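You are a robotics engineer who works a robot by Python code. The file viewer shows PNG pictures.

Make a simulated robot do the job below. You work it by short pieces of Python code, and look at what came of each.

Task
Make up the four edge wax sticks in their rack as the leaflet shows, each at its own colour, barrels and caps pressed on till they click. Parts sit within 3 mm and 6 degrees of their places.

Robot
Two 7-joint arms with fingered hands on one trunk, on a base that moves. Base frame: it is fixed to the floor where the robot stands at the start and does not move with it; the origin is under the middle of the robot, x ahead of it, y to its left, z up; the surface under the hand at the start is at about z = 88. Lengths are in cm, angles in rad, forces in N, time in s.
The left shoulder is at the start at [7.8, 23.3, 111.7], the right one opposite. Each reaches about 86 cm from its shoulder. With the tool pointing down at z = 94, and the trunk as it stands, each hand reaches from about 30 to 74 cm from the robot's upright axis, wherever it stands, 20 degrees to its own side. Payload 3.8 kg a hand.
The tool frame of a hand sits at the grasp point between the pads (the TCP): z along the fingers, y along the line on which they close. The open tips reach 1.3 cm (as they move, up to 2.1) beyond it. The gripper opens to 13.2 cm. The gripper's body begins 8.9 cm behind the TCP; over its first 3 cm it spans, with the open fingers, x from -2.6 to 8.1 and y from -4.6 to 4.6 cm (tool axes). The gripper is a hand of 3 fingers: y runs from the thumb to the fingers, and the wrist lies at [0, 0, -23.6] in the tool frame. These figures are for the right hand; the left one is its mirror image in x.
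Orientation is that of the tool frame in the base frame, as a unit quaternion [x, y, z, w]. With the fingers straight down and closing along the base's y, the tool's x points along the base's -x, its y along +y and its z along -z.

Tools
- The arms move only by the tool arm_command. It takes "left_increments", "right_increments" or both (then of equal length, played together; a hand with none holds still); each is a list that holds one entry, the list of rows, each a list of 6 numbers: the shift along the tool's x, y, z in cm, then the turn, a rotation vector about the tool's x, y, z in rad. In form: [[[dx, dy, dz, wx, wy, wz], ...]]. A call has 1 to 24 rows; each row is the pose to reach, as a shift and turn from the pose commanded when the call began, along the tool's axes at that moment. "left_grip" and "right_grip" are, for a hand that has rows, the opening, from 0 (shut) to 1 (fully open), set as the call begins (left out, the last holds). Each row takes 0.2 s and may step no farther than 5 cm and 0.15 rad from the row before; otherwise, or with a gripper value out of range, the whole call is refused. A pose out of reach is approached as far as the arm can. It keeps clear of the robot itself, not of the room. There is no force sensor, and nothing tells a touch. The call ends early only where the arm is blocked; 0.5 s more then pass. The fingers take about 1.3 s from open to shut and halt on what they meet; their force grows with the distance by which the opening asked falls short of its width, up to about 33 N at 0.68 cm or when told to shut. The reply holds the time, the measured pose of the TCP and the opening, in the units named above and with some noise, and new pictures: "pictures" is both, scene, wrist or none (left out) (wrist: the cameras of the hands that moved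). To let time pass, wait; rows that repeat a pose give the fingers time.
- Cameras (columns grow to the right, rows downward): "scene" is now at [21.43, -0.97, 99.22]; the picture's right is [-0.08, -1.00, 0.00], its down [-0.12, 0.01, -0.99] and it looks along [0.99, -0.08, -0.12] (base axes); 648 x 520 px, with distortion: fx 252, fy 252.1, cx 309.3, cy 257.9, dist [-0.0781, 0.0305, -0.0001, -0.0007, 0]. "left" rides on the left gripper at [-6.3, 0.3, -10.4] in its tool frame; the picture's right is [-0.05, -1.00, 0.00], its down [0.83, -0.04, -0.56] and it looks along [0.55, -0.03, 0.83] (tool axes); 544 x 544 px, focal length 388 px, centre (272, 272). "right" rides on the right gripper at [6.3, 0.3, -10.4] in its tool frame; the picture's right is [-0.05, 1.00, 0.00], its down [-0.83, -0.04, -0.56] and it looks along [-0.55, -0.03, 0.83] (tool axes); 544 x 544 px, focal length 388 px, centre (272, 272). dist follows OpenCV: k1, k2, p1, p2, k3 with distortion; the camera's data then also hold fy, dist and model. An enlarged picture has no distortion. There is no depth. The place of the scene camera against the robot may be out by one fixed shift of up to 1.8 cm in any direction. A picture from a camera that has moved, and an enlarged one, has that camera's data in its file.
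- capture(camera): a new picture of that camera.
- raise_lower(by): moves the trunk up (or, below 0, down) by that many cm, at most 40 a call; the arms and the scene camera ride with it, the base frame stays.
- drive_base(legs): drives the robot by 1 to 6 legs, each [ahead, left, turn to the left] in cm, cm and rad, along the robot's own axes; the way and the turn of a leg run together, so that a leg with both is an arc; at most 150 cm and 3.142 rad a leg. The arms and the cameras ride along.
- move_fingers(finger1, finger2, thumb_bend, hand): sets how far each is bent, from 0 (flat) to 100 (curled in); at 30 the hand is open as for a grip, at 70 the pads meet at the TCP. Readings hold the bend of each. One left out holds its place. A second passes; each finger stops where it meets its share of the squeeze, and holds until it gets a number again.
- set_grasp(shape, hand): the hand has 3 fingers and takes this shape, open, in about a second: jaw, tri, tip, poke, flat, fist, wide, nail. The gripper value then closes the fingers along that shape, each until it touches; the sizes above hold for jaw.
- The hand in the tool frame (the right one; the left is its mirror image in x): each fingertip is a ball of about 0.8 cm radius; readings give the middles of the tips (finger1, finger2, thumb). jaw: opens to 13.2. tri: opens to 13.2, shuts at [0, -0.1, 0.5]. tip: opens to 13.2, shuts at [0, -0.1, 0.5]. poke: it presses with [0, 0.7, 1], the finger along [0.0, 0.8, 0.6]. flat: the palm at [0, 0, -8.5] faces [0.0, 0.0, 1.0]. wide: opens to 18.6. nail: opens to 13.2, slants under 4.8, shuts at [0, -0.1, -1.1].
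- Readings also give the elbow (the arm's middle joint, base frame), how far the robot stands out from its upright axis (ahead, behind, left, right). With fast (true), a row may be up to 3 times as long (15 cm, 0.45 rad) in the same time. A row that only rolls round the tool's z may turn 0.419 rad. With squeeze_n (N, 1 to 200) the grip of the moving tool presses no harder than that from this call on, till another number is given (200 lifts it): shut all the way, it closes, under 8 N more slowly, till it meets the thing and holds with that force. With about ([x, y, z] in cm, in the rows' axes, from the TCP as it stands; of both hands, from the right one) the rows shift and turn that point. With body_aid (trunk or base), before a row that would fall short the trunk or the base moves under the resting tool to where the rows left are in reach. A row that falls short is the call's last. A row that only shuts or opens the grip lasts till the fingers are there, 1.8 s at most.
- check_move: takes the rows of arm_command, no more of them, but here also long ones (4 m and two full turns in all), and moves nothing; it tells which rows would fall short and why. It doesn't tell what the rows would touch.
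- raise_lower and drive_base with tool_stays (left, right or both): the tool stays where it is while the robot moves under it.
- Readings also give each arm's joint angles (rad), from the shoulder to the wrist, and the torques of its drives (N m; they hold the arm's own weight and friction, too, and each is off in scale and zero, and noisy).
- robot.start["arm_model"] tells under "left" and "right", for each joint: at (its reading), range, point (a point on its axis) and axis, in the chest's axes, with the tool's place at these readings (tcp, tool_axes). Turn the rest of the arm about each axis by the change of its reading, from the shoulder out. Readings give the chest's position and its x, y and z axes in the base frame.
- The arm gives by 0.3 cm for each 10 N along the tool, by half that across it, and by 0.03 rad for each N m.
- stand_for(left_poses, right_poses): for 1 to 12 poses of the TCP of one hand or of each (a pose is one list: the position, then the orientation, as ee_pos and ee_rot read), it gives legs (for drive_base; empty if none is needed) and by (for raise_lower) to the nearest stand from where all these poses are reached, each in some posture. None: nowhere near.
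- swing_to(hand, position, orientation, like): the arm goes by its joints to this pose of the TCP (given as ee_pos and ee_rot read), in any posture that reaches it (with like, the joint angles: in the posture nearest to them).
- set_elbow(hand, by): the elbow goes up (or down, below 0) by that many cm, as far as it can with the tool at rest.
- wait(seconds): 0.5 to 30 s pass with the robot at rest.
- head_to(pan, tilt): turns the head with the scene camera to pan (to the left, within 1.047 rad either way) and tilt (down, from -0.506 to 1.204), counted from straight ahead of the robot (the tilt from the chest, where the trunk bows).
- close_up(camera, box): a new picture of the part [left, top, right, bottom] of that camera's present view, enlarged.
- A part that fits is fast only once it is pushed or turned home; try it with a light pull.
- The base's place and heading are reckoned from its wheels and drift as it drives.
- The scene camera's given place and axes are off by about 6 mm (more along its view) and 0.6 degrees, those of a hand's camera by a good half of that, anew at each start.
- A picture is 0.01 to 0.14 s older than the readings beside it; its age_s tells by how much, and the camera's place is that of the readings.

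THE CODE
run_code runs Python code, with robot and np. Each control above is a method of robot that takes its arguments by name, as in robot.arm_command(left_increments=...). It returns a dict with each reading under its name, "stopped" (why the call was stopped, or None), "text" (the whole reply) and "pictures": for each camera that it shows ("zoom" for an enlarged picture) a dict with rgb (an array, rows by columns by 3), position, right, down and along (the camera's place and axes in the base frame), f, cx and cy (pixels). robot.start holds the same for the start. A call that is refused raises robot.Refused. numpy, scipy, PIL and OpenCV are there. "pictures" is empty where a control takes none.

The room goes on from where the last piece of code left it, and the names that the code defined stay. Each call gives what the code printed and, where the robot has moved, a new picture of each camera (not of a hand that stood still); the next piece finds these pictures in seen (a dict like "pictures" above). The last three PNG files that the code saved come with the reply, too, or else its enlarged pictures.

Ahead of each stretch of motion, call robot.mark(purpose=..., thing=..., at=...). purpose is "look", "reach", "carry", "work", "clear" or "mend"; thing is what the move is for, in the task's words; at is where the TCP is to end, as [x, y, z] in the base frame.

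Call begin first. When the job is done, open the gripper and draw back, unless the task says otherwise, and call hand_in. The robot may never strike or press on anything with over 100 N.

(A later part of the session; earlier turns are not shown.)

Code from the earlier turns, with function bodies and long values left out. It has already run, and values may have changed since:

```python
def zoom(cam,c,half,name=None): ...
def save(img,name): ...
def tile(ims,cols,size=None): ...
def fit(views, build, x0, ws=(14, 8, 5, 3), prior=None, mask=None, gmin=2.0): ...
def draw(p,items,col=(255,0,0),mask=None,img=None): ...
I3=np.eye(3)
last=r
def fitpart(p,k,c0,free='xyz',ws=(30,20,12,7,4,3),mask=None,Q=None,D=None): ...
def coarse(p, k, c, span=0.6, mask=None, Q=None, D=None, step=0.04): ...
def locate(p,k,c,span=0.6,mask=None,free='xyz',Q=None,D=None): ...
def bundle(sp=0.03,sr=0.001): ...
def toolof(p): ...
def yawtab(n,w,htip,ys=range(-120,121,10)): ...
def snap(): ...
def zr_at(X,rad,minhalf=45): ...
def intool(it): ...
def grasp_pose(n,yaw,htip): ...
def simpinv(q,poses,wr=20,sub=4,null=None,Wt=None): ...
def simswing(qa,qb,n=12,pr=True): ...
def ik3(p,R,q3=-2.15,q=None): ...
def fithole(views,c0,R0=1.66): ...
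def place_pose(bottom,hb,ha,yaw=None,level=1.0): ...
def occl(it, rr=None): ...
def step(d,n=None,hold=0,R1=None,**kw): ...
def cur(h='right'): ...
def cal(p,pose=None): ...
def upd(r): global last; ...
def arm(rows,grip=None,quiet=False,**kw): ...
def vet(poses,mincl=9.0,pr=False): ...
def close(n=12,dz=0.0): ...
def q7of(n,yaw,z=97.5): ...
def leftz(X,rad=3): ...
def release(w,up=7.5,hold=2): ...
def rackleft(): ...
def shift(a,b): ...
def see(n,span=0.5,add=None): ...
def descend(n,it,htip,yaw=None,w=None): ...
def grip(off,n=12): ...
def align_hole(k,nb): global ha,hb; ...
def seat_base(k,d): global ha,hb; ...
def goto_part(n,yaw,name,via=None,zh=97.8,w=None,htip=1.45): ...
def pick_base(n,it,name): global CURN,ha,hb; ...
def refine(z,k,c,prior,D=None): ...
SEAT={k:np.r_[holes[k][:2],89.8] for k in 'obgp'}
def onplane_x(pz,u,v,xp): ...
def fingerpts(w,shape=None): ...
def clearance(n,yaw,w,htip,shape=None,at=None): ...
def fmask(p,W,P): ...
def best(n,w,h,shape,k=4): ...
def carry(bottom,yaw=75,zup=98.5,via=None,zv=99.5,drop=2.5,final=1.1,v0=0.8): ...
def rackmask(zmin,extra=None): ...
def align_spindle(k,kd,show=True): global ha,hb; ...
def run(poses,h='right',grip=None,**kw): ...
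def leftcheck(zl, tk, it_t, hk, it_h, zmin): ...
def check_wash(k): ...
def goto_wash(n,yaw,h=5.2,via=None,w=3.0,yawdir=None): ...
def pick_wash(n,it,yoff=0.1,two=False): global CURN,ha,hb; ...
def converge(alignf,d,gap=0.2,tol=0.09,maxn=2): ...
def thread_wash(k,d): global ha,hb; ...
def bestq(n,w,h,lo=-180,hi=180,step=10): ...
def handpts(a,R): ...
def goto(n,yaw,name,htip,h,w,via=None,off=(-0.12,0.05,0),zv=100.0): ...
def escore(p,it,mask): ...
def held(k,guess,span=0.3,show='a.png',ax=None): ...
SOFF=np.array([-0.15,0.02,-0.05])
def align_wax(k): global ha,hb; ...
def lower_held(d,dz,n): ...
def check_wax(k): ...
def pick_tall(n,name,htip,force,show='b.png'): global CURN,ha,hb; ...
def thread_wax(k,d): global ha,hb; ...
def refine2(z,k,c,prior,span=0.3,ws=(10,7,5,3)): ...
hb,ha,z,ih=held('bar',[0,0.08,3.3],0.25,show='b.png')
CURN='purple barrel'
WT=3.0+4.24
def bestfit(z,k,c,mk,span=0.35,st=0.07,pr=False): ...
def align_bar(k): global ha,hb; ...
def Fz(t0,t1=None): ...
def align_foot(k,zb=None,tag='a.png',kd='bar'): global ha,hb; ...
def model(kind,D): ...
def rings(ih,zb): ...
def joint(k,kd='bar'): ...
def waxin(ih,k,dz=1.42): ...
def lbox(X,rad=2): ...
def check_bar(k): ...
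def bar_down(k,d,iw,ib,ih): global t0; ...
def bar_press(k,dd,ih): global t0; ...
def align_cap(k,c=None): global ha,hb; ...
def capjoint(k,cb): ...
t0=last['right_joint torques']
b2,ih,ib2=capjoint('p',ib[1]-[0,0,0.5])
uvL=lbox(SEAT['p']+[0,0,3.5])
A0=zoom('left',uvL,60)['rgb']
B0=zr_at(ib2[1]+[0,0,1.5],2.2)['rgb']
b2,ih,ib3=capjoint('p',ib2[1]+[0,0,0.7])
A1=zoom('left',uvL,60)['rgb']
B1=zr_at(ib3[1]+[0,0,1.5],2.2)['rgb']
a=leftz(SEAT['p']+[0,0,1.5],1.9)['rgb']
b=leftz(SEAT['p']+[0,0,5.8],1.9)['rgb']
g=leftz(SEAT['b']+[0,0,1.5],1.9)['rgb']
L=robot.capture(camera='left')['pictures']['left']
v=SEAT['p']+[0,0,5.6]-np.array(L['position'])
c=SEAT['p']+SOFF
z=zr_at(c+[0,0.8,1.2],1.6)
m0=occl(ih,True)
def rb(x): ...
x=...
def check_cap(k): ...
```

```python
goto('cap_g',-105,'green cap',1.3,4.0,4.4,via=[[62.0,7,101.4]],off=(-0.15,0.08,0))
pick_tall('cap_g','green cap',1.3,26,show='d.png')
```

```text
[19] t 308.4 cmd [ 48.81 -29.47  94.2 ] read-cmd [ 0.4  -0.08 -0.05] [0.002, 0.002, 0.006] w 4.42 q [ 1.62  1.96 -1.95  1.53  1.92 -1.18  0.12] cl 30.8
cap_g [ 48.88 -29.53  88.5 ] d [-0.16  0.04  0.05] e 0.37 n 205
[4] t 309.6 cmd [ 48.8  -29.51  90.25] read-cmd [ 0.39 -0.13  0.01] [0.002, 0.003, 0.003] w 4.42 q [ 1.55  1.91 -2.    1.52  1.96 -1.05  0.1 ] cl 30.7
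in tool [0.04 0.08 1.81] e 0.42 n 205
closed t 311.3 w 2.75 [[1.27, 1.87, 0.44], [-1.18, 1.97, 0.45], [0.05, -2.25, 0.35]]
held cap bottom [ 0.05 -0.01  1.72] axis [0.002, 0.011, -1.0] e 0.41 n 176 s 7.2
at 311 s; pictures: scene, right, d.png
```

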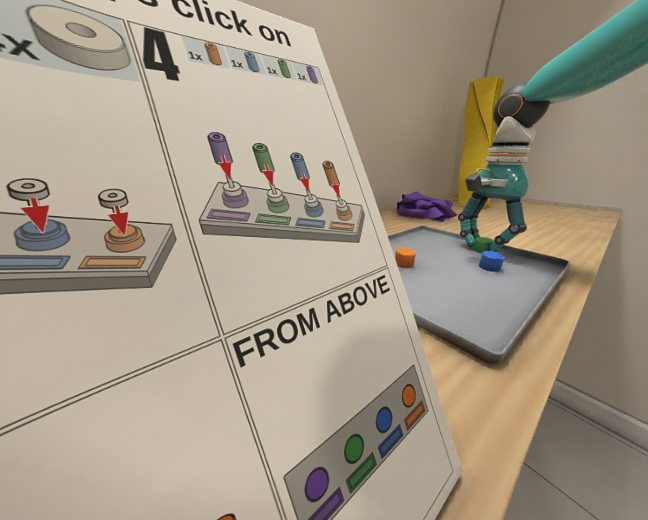

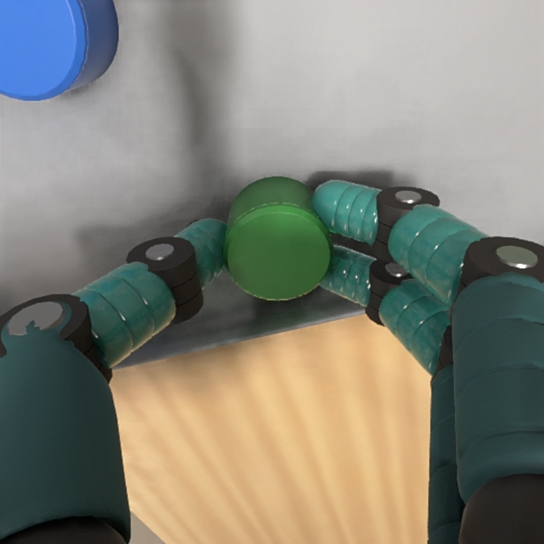

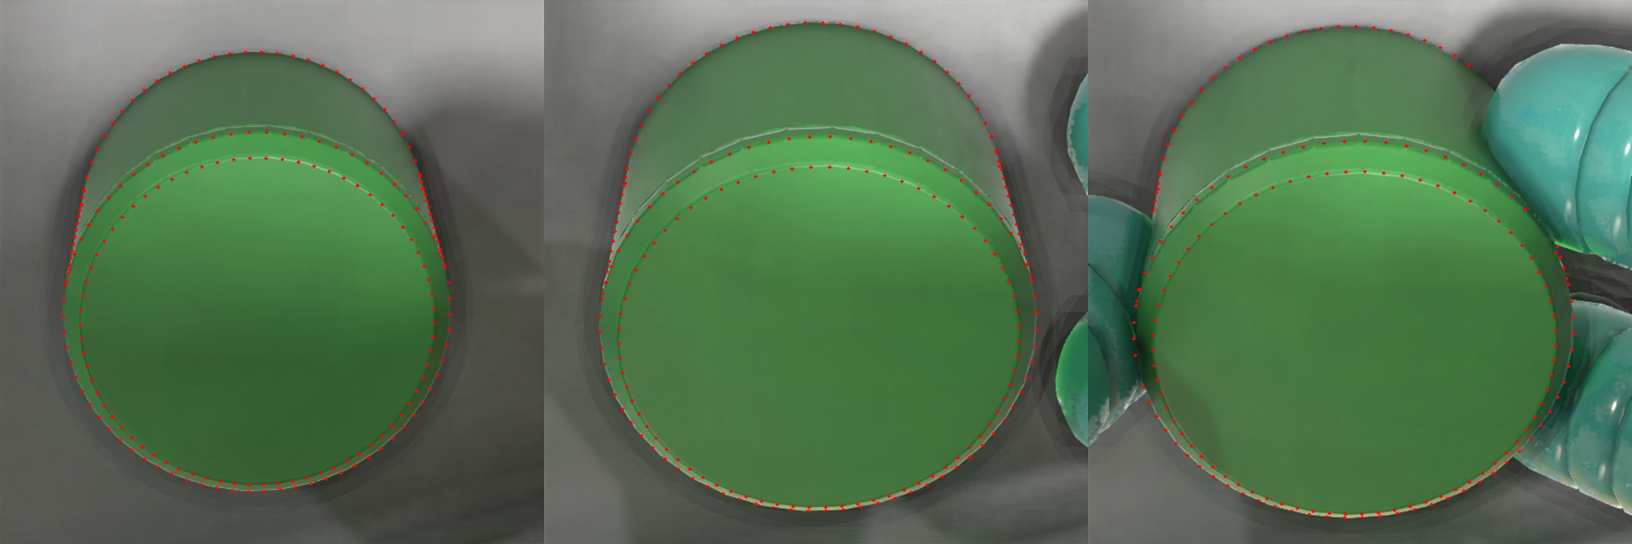

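```python
carry(SEAT['g']+SOFF+[0,0.05,WT+0.6],yaw=-105,zup=97.5,via=[[60.5,2,101.9]],drop=2.0,final=2.3)
d,it,i3,ih=align_cap('g')
```

```text
[20] t 315.8 cmd [65.74 27.82 99.31] read-cmd [0.12 0.22 0.03] [0.002, 0.0, 0.003] w 2.73 q [ 1.89  0.72 -1.67  1.39  1.91 -1.33  1.33] cl 14.8
held cap bottom [0.   0.01 1.74] axis [0.016, 0.024, -1.0] e 0.40 n 174 s 8.3
[(3.4, [65.75, 27.51]), (3.4, [65.75, 27.51]), (4.1, [65.82, 27.64]), (10.5, [65.84, 27.68]), (10.5, [65.84, 27.68]), (2.9, [65.84, 27.82]), (3.2, [65.84, 27.89]), (3.1, [65.85, 27.9]), (3.2, [65.84, 28.02]), (2.0, [65.88, 28.09]), (3.2, [65.92, 28.17])]
bar xy [65.84 27.68 91.32] 0.23 126 10.5
bar xyz [65.84 27.68 91.31] 0.21 126 10.5
held [65.77 27.82 97.56] [0.016, 0.01, 1.0] delta to shoulder [ 0.07 -0.13 -2.26] (xy fit) [ 0.07 -0.13 -2.25]
at 316 s; pictures: scene, right, a.png
```

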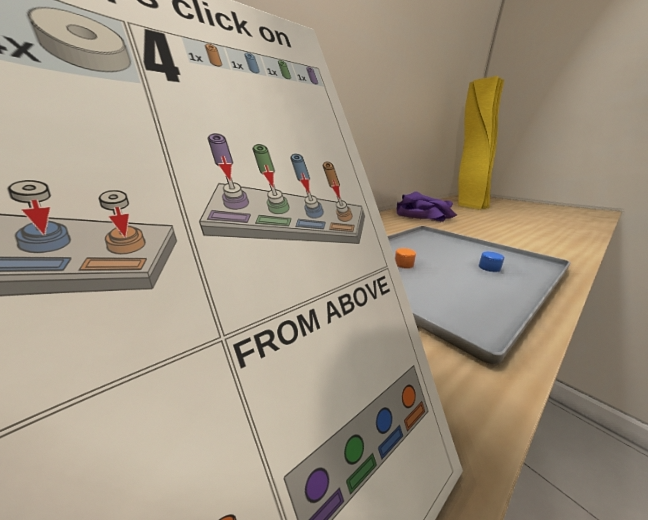

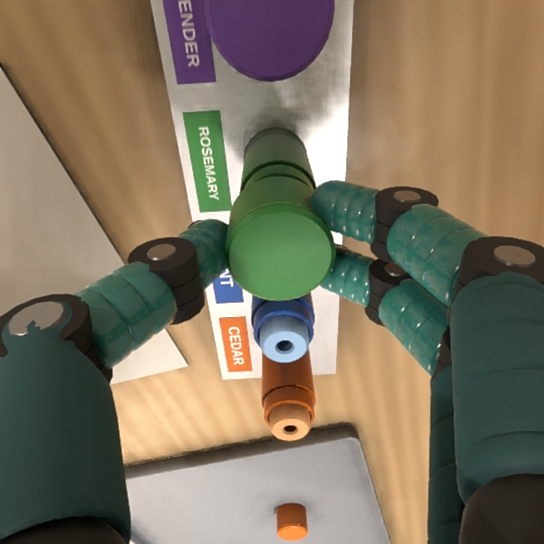

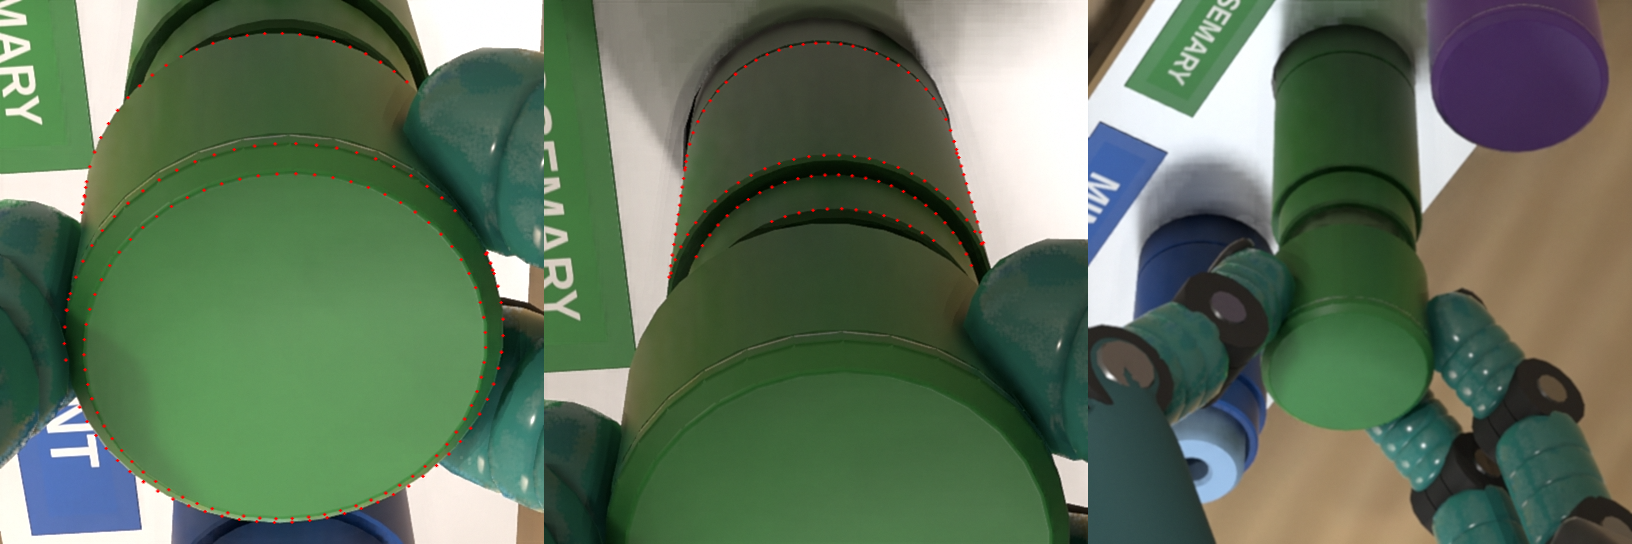

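```python
lower_held(d*0.8,d[2]+0.98+0.25,3);t0=last['right_joint torques']
d,it,i3,ih=align_cap('g',i3[1])
```

```text
[3] t 316.6 cmd [65.77 27.69 98.27] read-cmd [ 0.11  0.04 -0.15] [-0.002, -0.002, 0.004] w 2.73 q [ 1.87  0.73 -1.68  1.42  1.88 -1.3   1.35] cl 14.1
held cap bottom [0.   0.01 1.74] axis [0.016, 0.026, -1.0] e 0.44 n 171 s 7.4
[(1.3, [65.68, 27.5]), (1.4, [65.69, 27.51]), (1.6, [65.72, 27.56]), (3.8, [65.68, 27.63]), (3.8, [65.68, 27.63]), (4.4, [65.75, 27.77]), (8.8, [65.78, 27.8]), (8.8, [65.78, 27.8]), (3.3, [65.84, 27.92]), (2.8, [65.81, 27.98]), (2.8, [65.86, 28.07])]
bar xy [65.78 27.8  91.31] 0.55 107 8.8
bar xyz [65.79 27.83 91.43] 0.27 106 10.5
held [65.83 27.71 96.53] [0.002, -0.0, 1.0] delta to shoulder [-0.04  0.12 -1.11] (xy fit) [-0.05  0.09 -1.23]
at 317 s; pictures: scene, right, a.png
```

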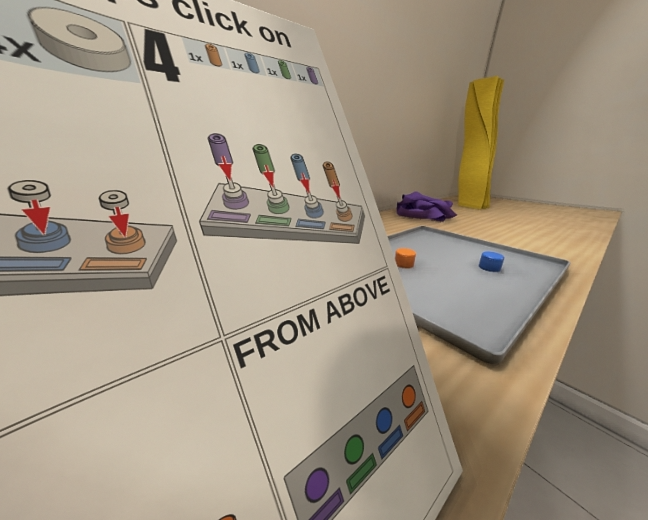

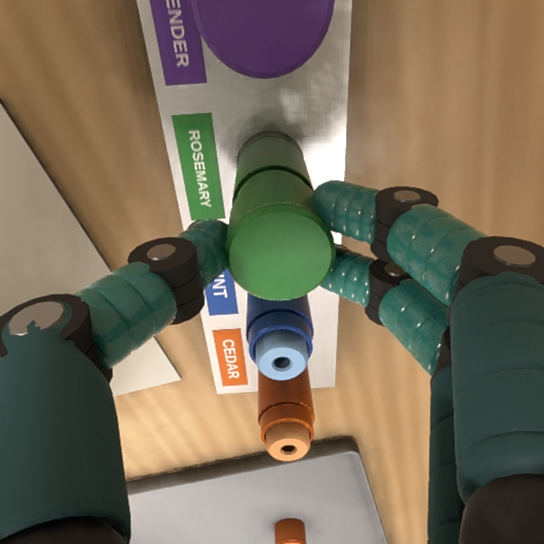

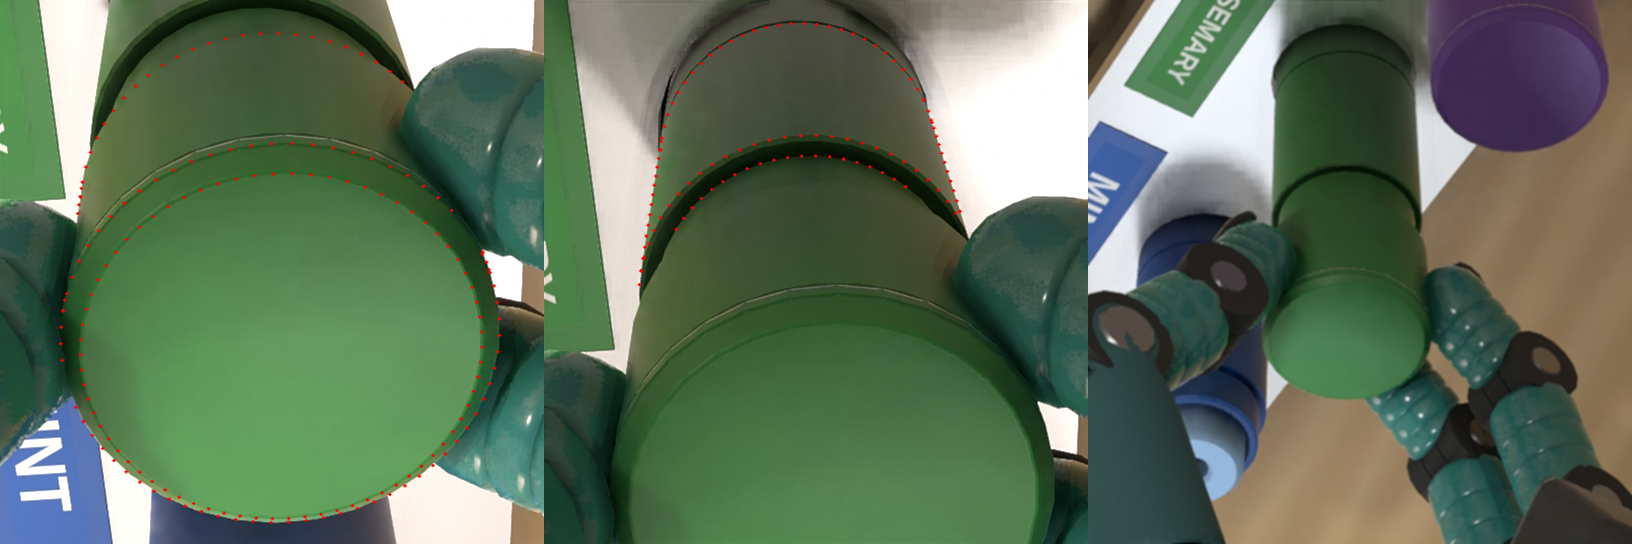

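```python
def cap_on(k,d,i3):
    robot.mark(purpose='work',thing=CURN,at=[float(v) for v in cur()[0]+[0,0,d[2]]])
    p,R=cur();dz=d[2]+0.18;xy=np.r_[d[:2]*0.7,0]
    run([(p+xy+[0,0,dz*f],R) for f in (0.08,0.3,0.65,1.0)]);print('F',Fz(t0))
    return capjoint(k,i3[1])
b2,ih,ib=cap_on('g',d,i3)
```

```text
[4] t 317.7 cmd [65.74 27.78 97.35] read-cmd [ 0.21  0.02 -0.1 ] [-0.002, -0.003, 0.004] w 2.73 q [ 1.86  0.73 -1.68  1.42  1.87 -1.28  1.35] cl 13.6
F 1.1
held cap bottom [ 0.01 -0.    1.73] axis [0.011, 0.02, -1.0] e 0.45 n 158 s 6.9
bar [65.78 27.78 91.27] 0.2 49 10.5 cap [65.79 27.8  95.62] cap bottom - shoulder [0.01 0.02 0.36]
at 318 s; pictures: scene, right, a.png
```

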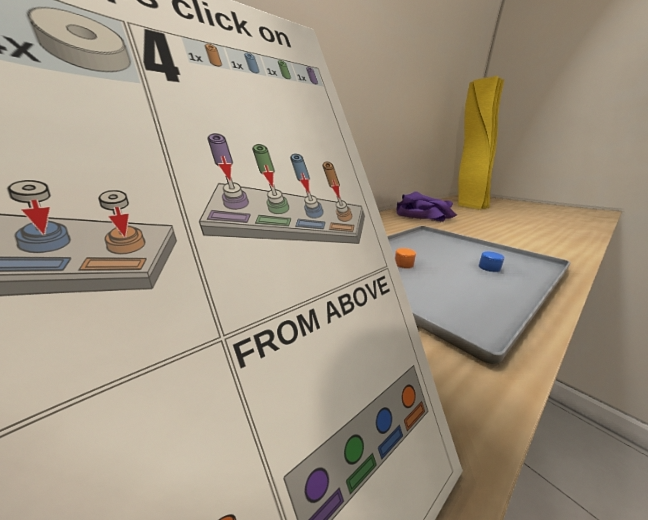

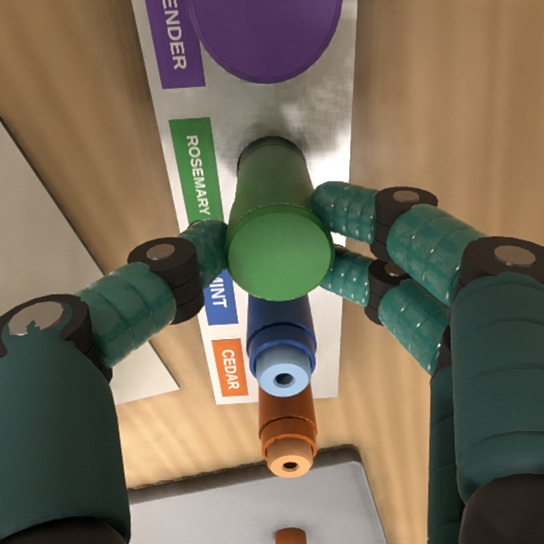

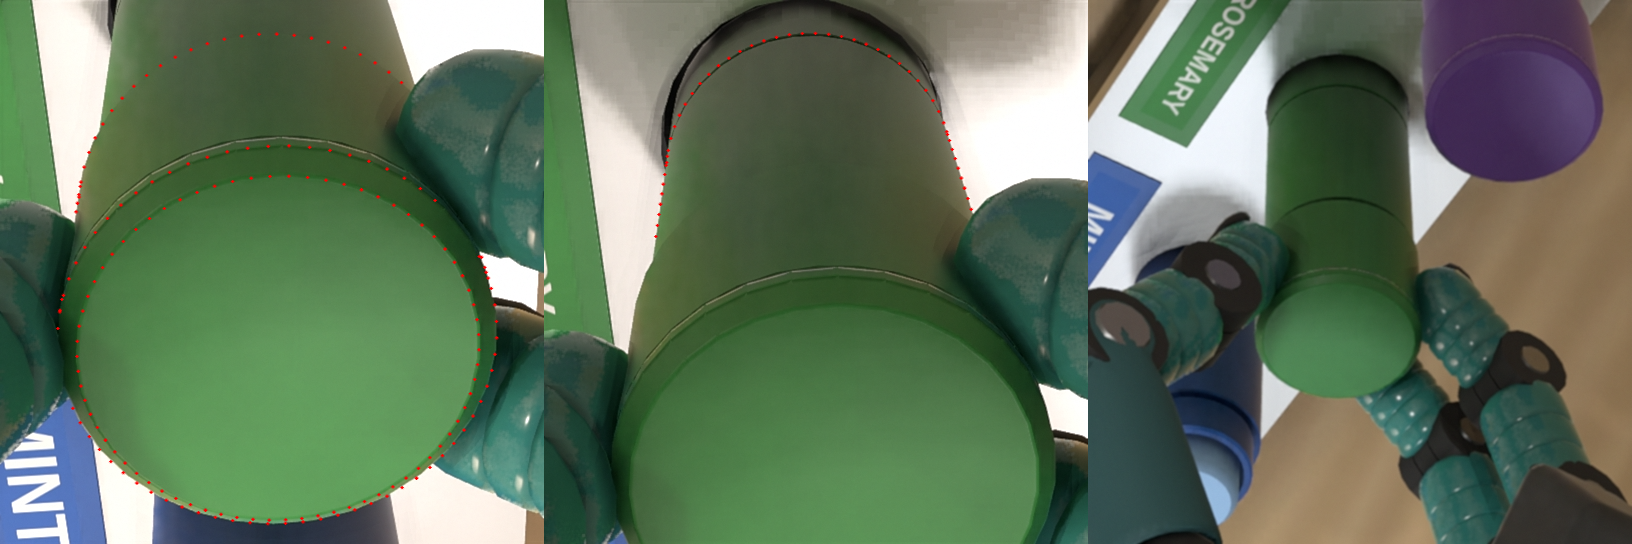

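```python
def cap_press(k,ih,ib,dz):
    global t0
    t0=last['right_joint torques'];X=SEAT[k]+[0,0,4];A=[leftz(X,2)['rgb']]
    step([0,0,-dz],5,hold=1);F=Fz(t0);print('F',F)
    b2,ih,ib2=capjoint(k,ib[1]-[0,0,0.5]);A.append(leftz(X,2)['rgb']);save(tile(A,2),'c.png');assert F>7
    step([0,0,1.05],3);print('F',Fz(t0))
    b2,ih,ib3=capjoint(k,ib2[1]+[0,0,0.8]);A.append(leftz(X,2)['rgb']);save(tile(A,3),'c.png')
cap_press('g',ih,ib,0.97)
```

```text
[6] t 319.0 cmd [65.74 27.78 96.38] read-cmd [0.17 0.11 0.59] [0.002, -0.008, 0.003] w 2.78 q [ 1.85  0.73 -1.68  1.42  1.86 -1.28  1.35] cl 13.3
F 11.6
held cap bottom [-0.02 -0.01  1.62] axis [0.028, 0.021, -0.999] e 0.47 n 160 s 7.0
bar [65.75 27.71 90.57] 0.16 48 10.6 cap [65.77 27.78 94.76] cap bottom - shoulder [0.02 0.07 0.2 ]
[3] t 320.1 cmd [65.74 27.78 97.43] read-cmd [ 0.12 -0.09  0.01] [-0.001, -0.003, 0.002] w 2.77 q [ 1.85  0.73 -1.67  1.42  1.86 -1.29  1.35] cl 13.4
F -0.6
held cap bottom [ 0.02 -0.02  1.72] axis [0.003, 0.015, -1.0] e 0.44 n 157 s 6.9
bar [65.81 27.83 91.63] 0.23 48 9.6 cap [65.78 27.82 95.7 ] cap bottom - shoulder [-0.03 -0.02  0.09]
at 320 s; pictures: scene, a.png, c.png
```

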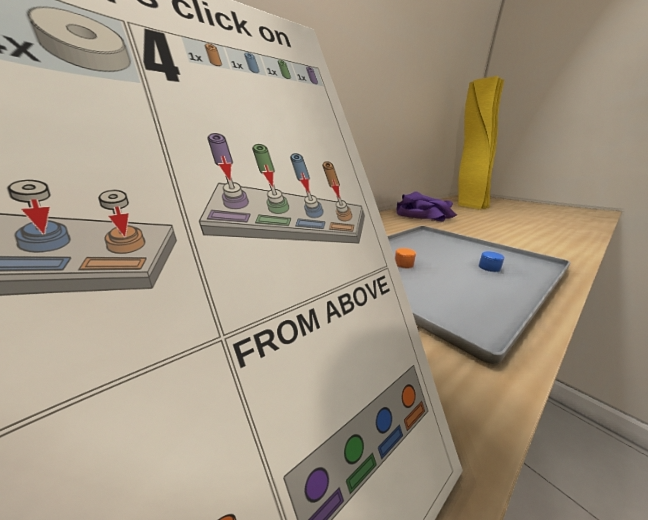

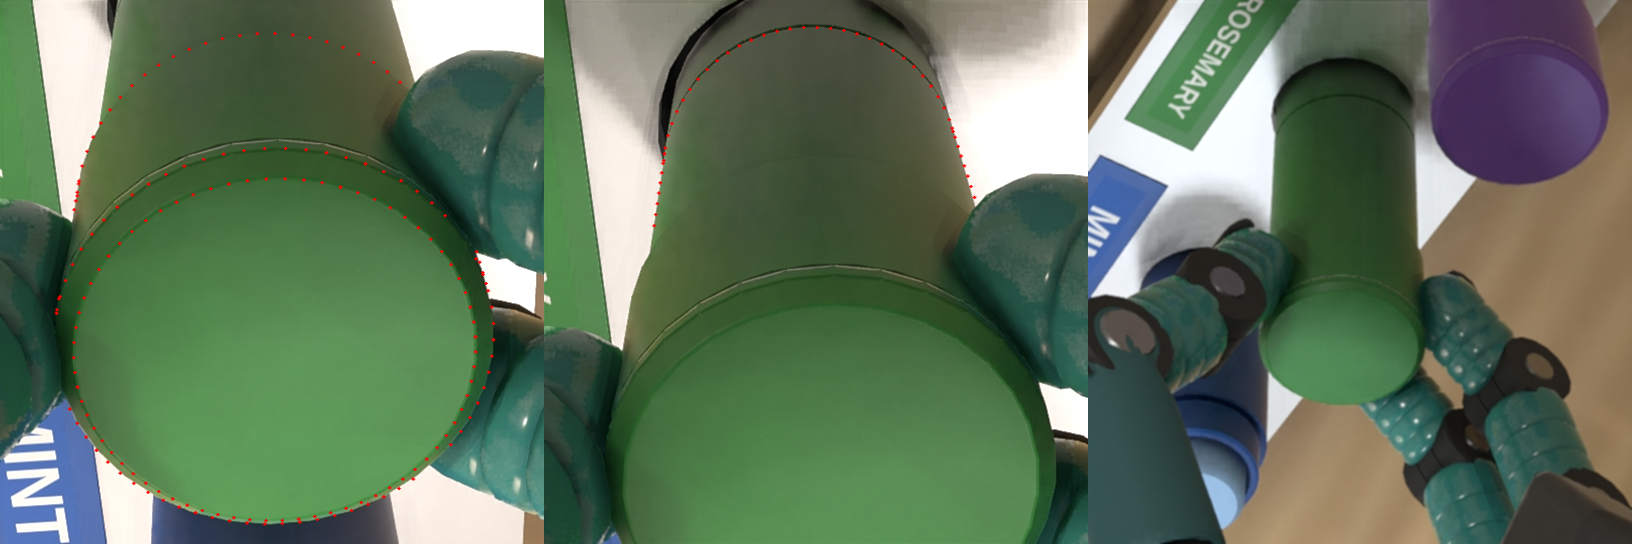

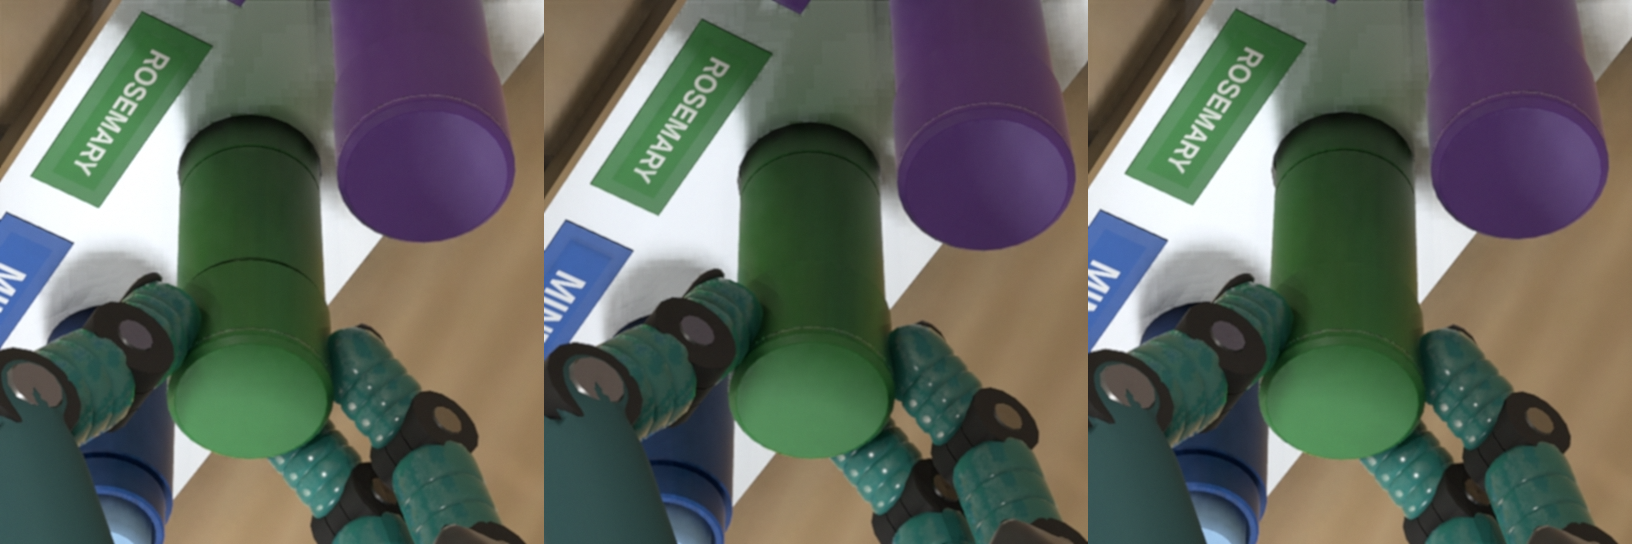

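```python
step([0,0,-0.40],2);print('F',Fz(t0))
release(4.4,4.4);it=check_cap('g');assert it[1][2]<95.65
goto('cap_b',-105,'blue cap',1.3,4.0,4.4,via=[[61.5,5,101.4]],off=(-0.15,0.08,0))
pick_tall('cap_b','blue cap',1.3,26,show='d.png')
```

```text
[2] t 320.6 cmd [65.74 27.78 97.03] read-cmd [ 0.18 -0.03  0.14] [-0.001, -0.004, 0.002] w 2.77 q [ 1.85  0.73 -1.68  1.42  1.86 -1.28  1.35] cl 13.2
F 1.0
[5] t 322.9 cmd [ 65.74  27.78 101.43] read-cmd [ 0.27 -0.05 -0.12] [-0.0, -0.003, 0.003] w 4.38 q [ 1.92  0.75 -1.66  1.41  1.92 -1.35  1.33] cl 15.8
cap on g [65.7  27.89 95.46] 0.46 188
bar [65.67 27.87 91.49] 0.29 44 rel [ 0.03  0.01 -0.02]
[16] t 326.6 cmd [ 44.81 -21.84  94.2 ] read-cmd [0.38 0.02 0.15] [-0.002, -0.0, 0.006] w 4.38 q [ 1.65  2.12 -1.89  1.93  1.76 -1.19  0.41] cl 30.7
cap_b [ 44.87 -21.93  88.35] d [-0.17  0.01 -0.1 ] e 0.35 n 205
[4] t 327.8 cmd [ 44.79 -21.91  90.1 ] read-cmd [ 0.17 -0.1   0.13] [-0.002, 0.0, 0.004] w 4.38 q [ 1.58  2.06 -1.97  1.92  1.74 -1.04  0.41] cl 30.6
in tool [0.11 0.16 1.69] e 0.36 n 201
closed t 329.2 w 2.6 [[1.17, 2.14, 0.5], [-1.21, 2.11, 0.48], [0.02, -2.06, 0.47]]
held cap bottom [0.14 0.19 1.62] axis [0.022, 0.022, -1.0] e 0.38 n 177 s 7.9
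at 329 s; pictures: scene, right, b.png, d.png
```

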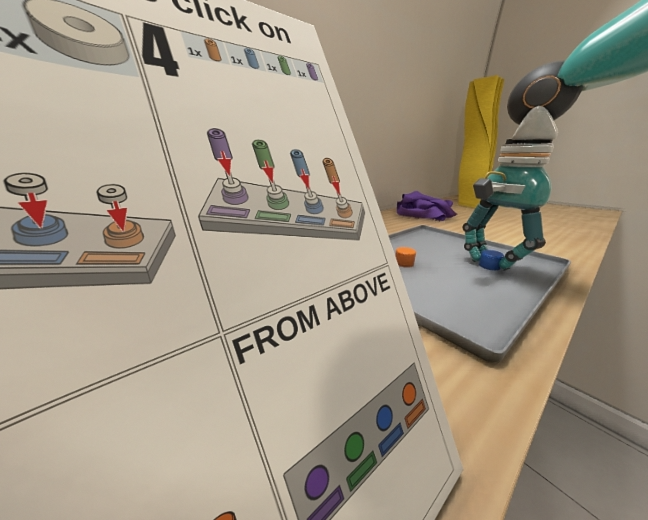

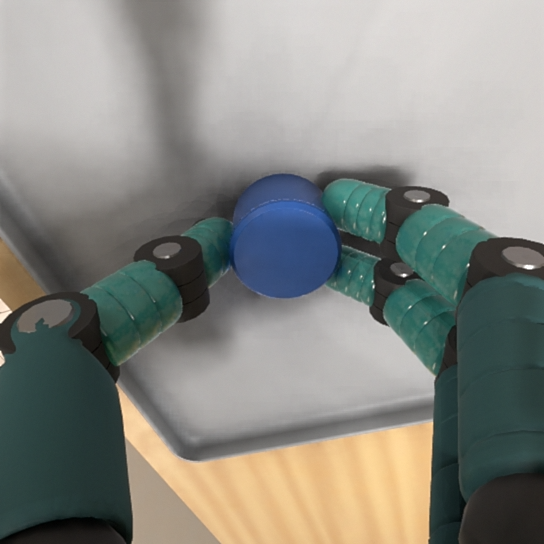

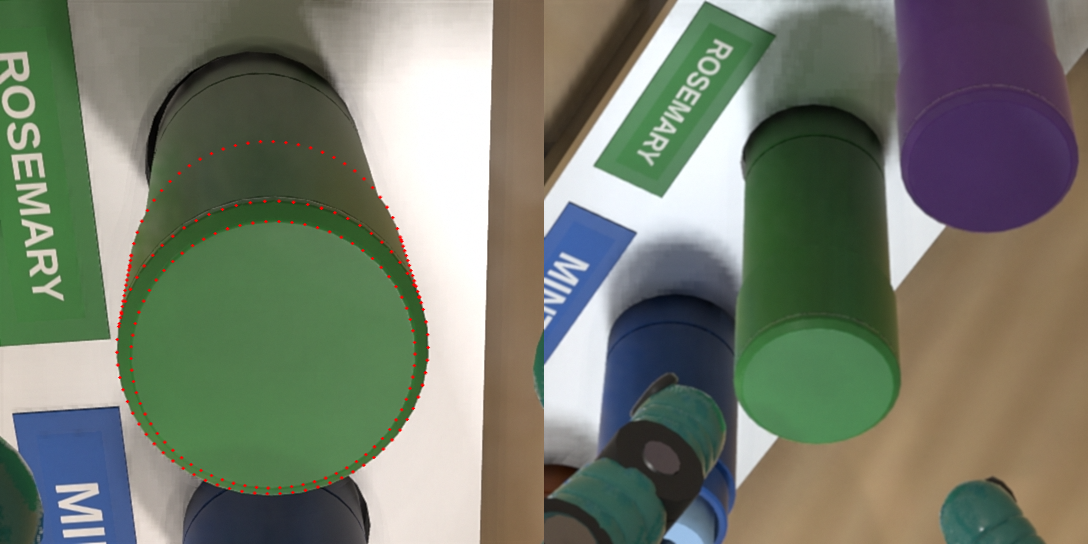

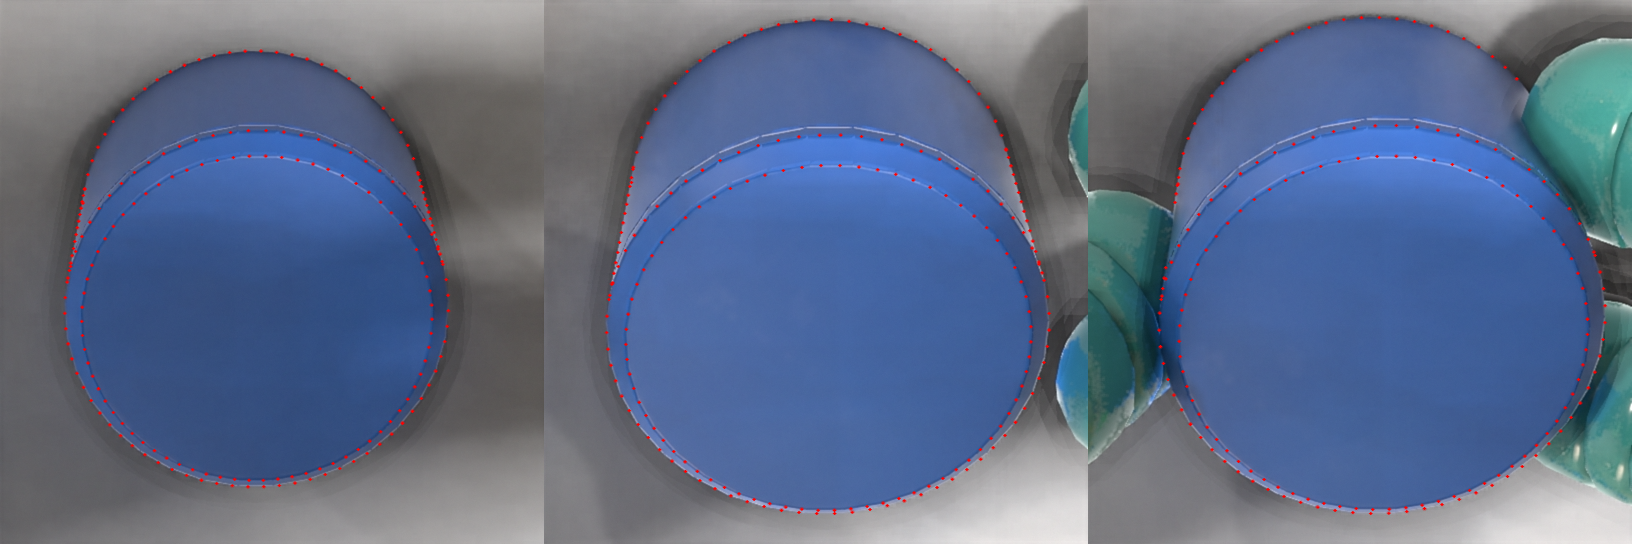

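```python
carry(SEAT['b']+SOFF+[0,0.05,WT+0.6],yaw=-105,zup=97.5,via=[[60.0,1,101.9]],drop=2.0,final=2.3)
d,it,i3,ih=align_cap('b')
```

```text
[17] t 333.0 cmd [63.94 21.55 99.2 ] read-cmd [ 0.14 -0.12 -0.  ] [-0.001, -0.003, 0.003] w 2.58 q [ 1.87  0.95 -1.67  1.62  1.85 -1.3   1.34] cl 14.2
held cap bottom [0.16 0.19 1.63] axis [0.01, 0.025, -1.0] e 0.43 n 180 s 7.9
[(2.3, [63.92, 21.34]), (2.1, [63.96, 21.38]), (2.4, [64.0, 21.48]), (3.0, [63.99, 21.58]), (3.0, [63.99, 21.58]), (6.8, [64.07, 21.73]), (9.1, [64.09, 21.74]), (9.0, [64.09, 21.74]), (3.1, [64.08, 21.87]), (3.6, [64.07, 21.95]), (2.2, [64.14, 22.0])]
bar xy [64.09 21.74 91.32] 0.42 164 9.1
bar xyz [64.09 21.75 91.36] 0.42 165 9.2
held [64.2  21.69 97.58] [-0.001, -0.012, 1.0] delta to shoulder [-0.11  0.07 -2.22] (xy fit) [-0.12  0.06 -2.27]
at 333 s; pictures: scene, right, a.png
```

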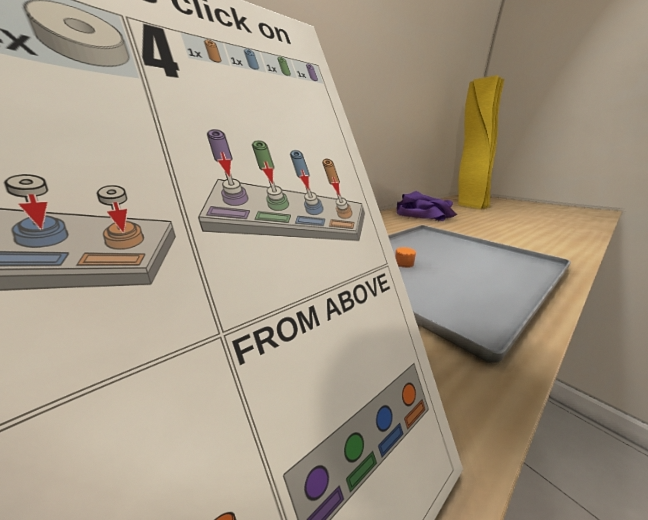

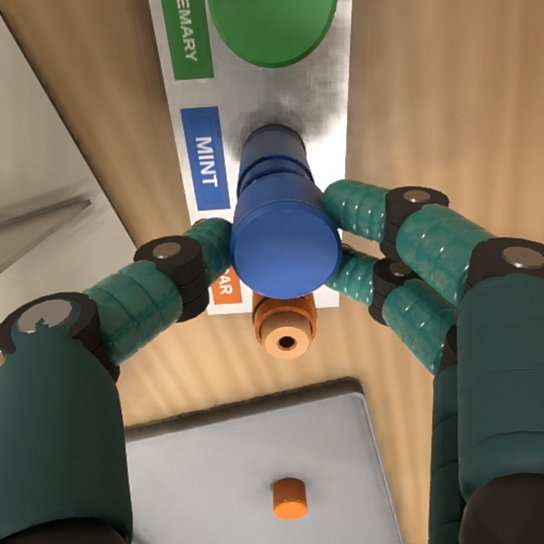

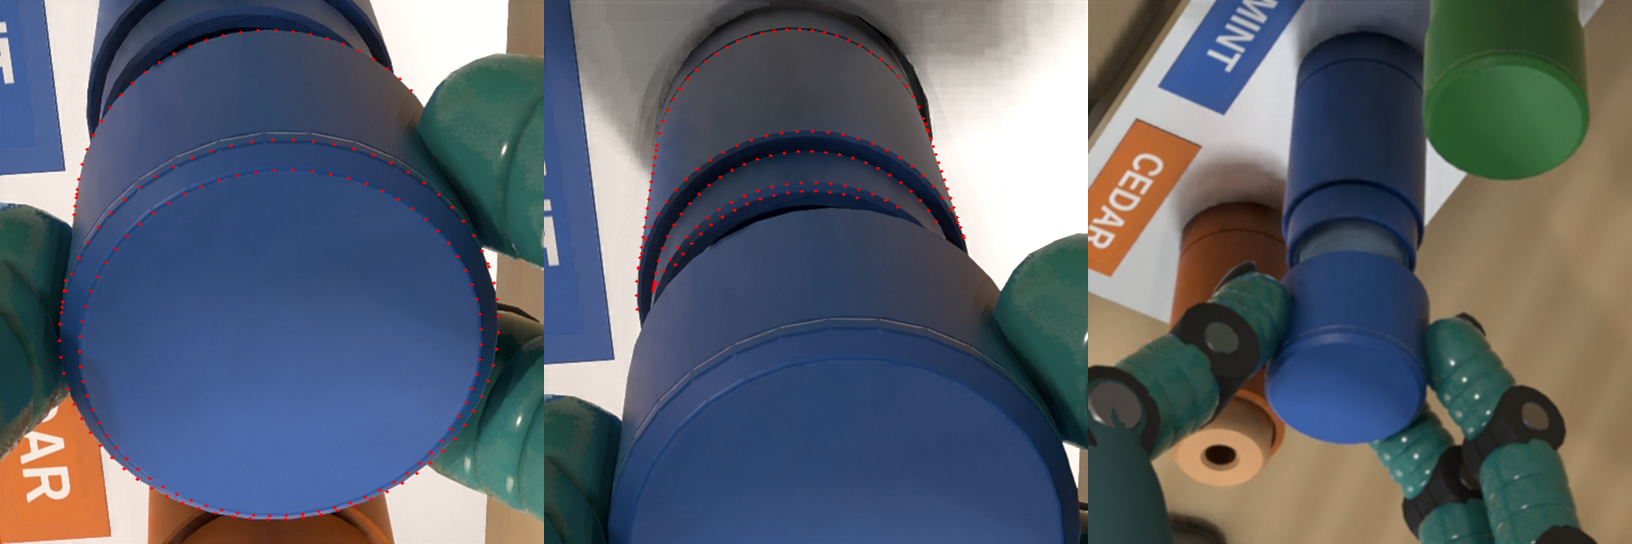

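```python
lower_held(d*0.6,d[2]+0.98+0.3,3);t0=last['right_joint torques']
d,it,i3,ih=align_cap('b',i3[1])
```

```text
[3] t 333.9 cmd [63.87 21.61 98.26] read-cmd [ 0.18 -0.12  0.01] [-0.003, -0.003, 0.003] w 2.58 q [ 1.86  0.93 -1.67  1.62  1.83 -1.29  1.36] cl 13.6
held cap bottom [0.16 0.19 1.63] axis [0.011, 0.024, -1.0] e 0.39 n 180 s 7.9
[(2.8, [64.08, 21.6]), (2.5, [64.09, 21.5]), (3.5, [64.04, 21.52]), (3.9, [64.1, 21.65]), (9.5, [64.13, 21.69]), (9.5, [64.13, 21.69]), (3.0, [64.19, 21.81]), (3.1, [64.21, 21.87]), (2.9, [64.22, 21.98]), (2.9, [64.22, 21.98]), (2.5, [64.2, 22.05])]
bar xy [64.13 21.69 91.36] 0.45 96 9.5
bar xyz [64.13 21.7  91.39] 0.4 96 9.6
held [64.14 21.73 96.63] [-0.001, 0.0, 1.0] delta to shoulder [-0.01 -0.03 -1.25] (xy fit) [-0.01 -0.04 -1.28]
at 334 s; pictures: scene, right, a.png
```

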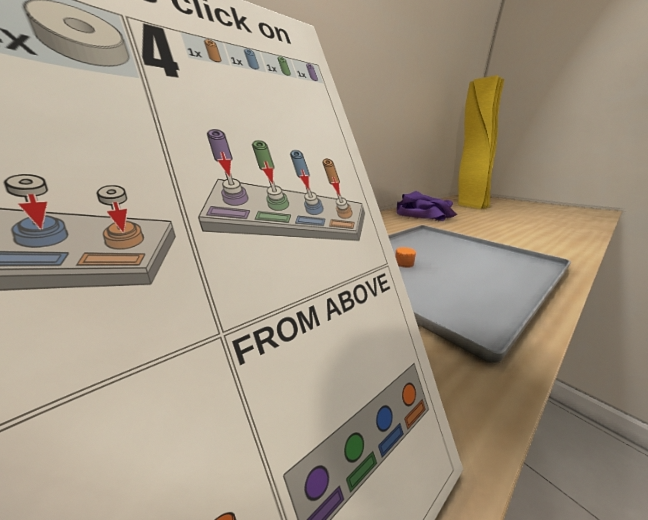

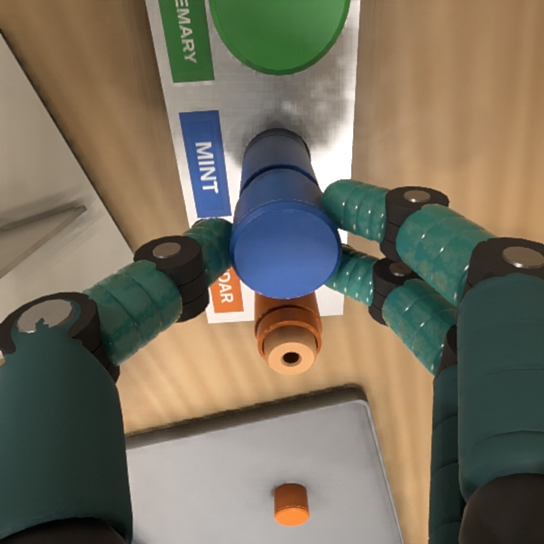

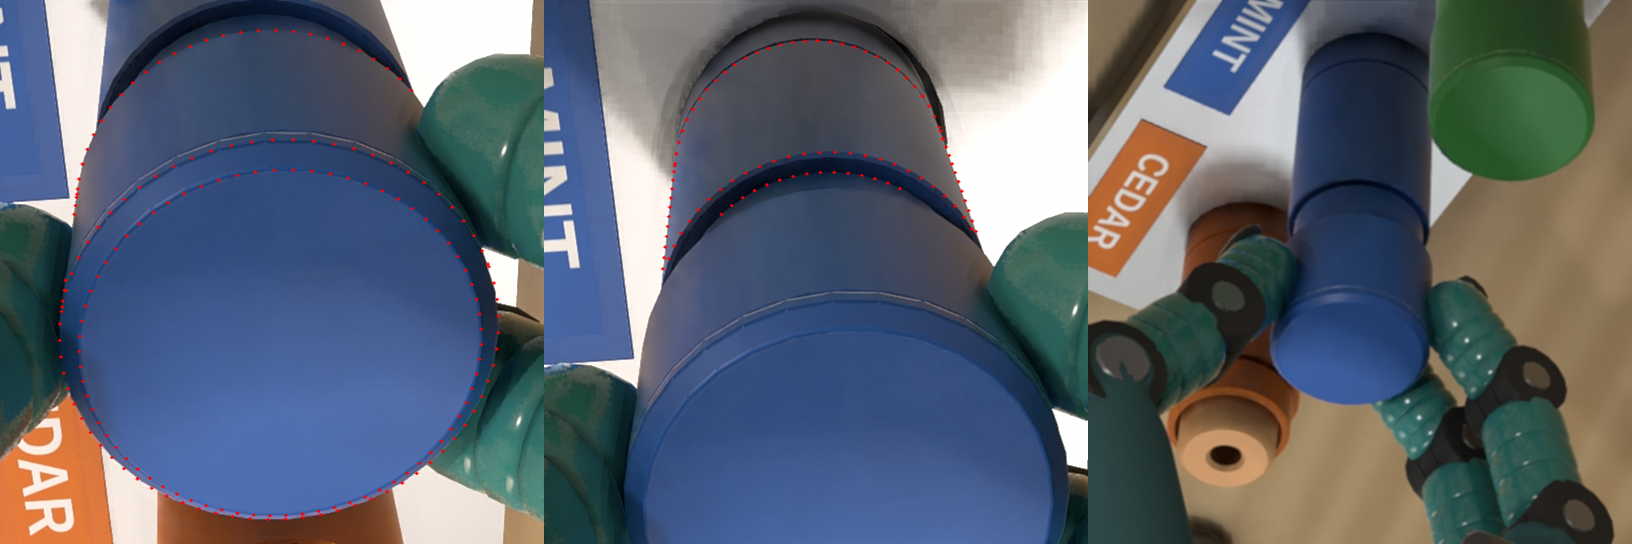

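```python
b2,ih,ib=cap_on('b',d,i3)
assert Fz(t0)<4 and (ih[1]-ib[1])[2]-3.99<0.5 and abs(b2[2]-hb[2])<0.06
cap_press('b',ih,ib,0.95)
```

```text
[4] t 335.2 cmd [63.86 21.59 97.19] read-cmd [0.27 0.02 0.01] [-0.003, -0.003, 0.004] w 2.6 q [ 1.85  0.92 -1.7   1.62  1.83 -1.26  1.36] cl 13.1
F 0.0
held cap bottom [0.16 0.18 1.62] axis [0.008, 0.024, -1.0] e 0.45 n 168 s 7.1
bar [64.04 21.7  91.37] 0.28 47 9.2 cap [64.12 21.71 95.58] cap bottom - shoulder [0.07 0.01 0.22]
[6] t 336.4 cmd [63.86 21.59 96.24] read-cmd [0.23 0.11 0.63] [0.001, -0.007, 0.004] w 2.73 q [ 1.84  0.92 -1.7   1.62  1.82 -1.25  1.36] cl 12.8
F 10.3
held cap bottom [0.17 0.18 1.47] axis [0.024, 0.034, -0.999] e 0.44 n 161 s 7.0
bar [64.07 21.66 90.75] 0.33 47 8.9 cap [64.12 21.71 94.78] cap bottom - shoulder [0.05 0.05 0.04]
[3] t 337.4 cmd [63.86 21.59 97.29] read-cmd [ 0.23 -0.01 -0.01] [-0.001, -0.004, 0.004] w 2.65 q [ 1.85  0.93 -1.69  1.62  1.83 -1.27  1.36] cl 13.3
F -0.7
held cap bottom [0.19 0.17 1.59] axis [0.009, 0.017, -1.0] e 0.46 n 168 s 7.0
bar [64.13 21.71 91.65] 0.27 48 9.8 cap [64.12 21.74 95.71] cap bottom - shoulder [-0.01  0.03  0.08]
at 337 s; pictures: scene, right, a.png, c.png
```

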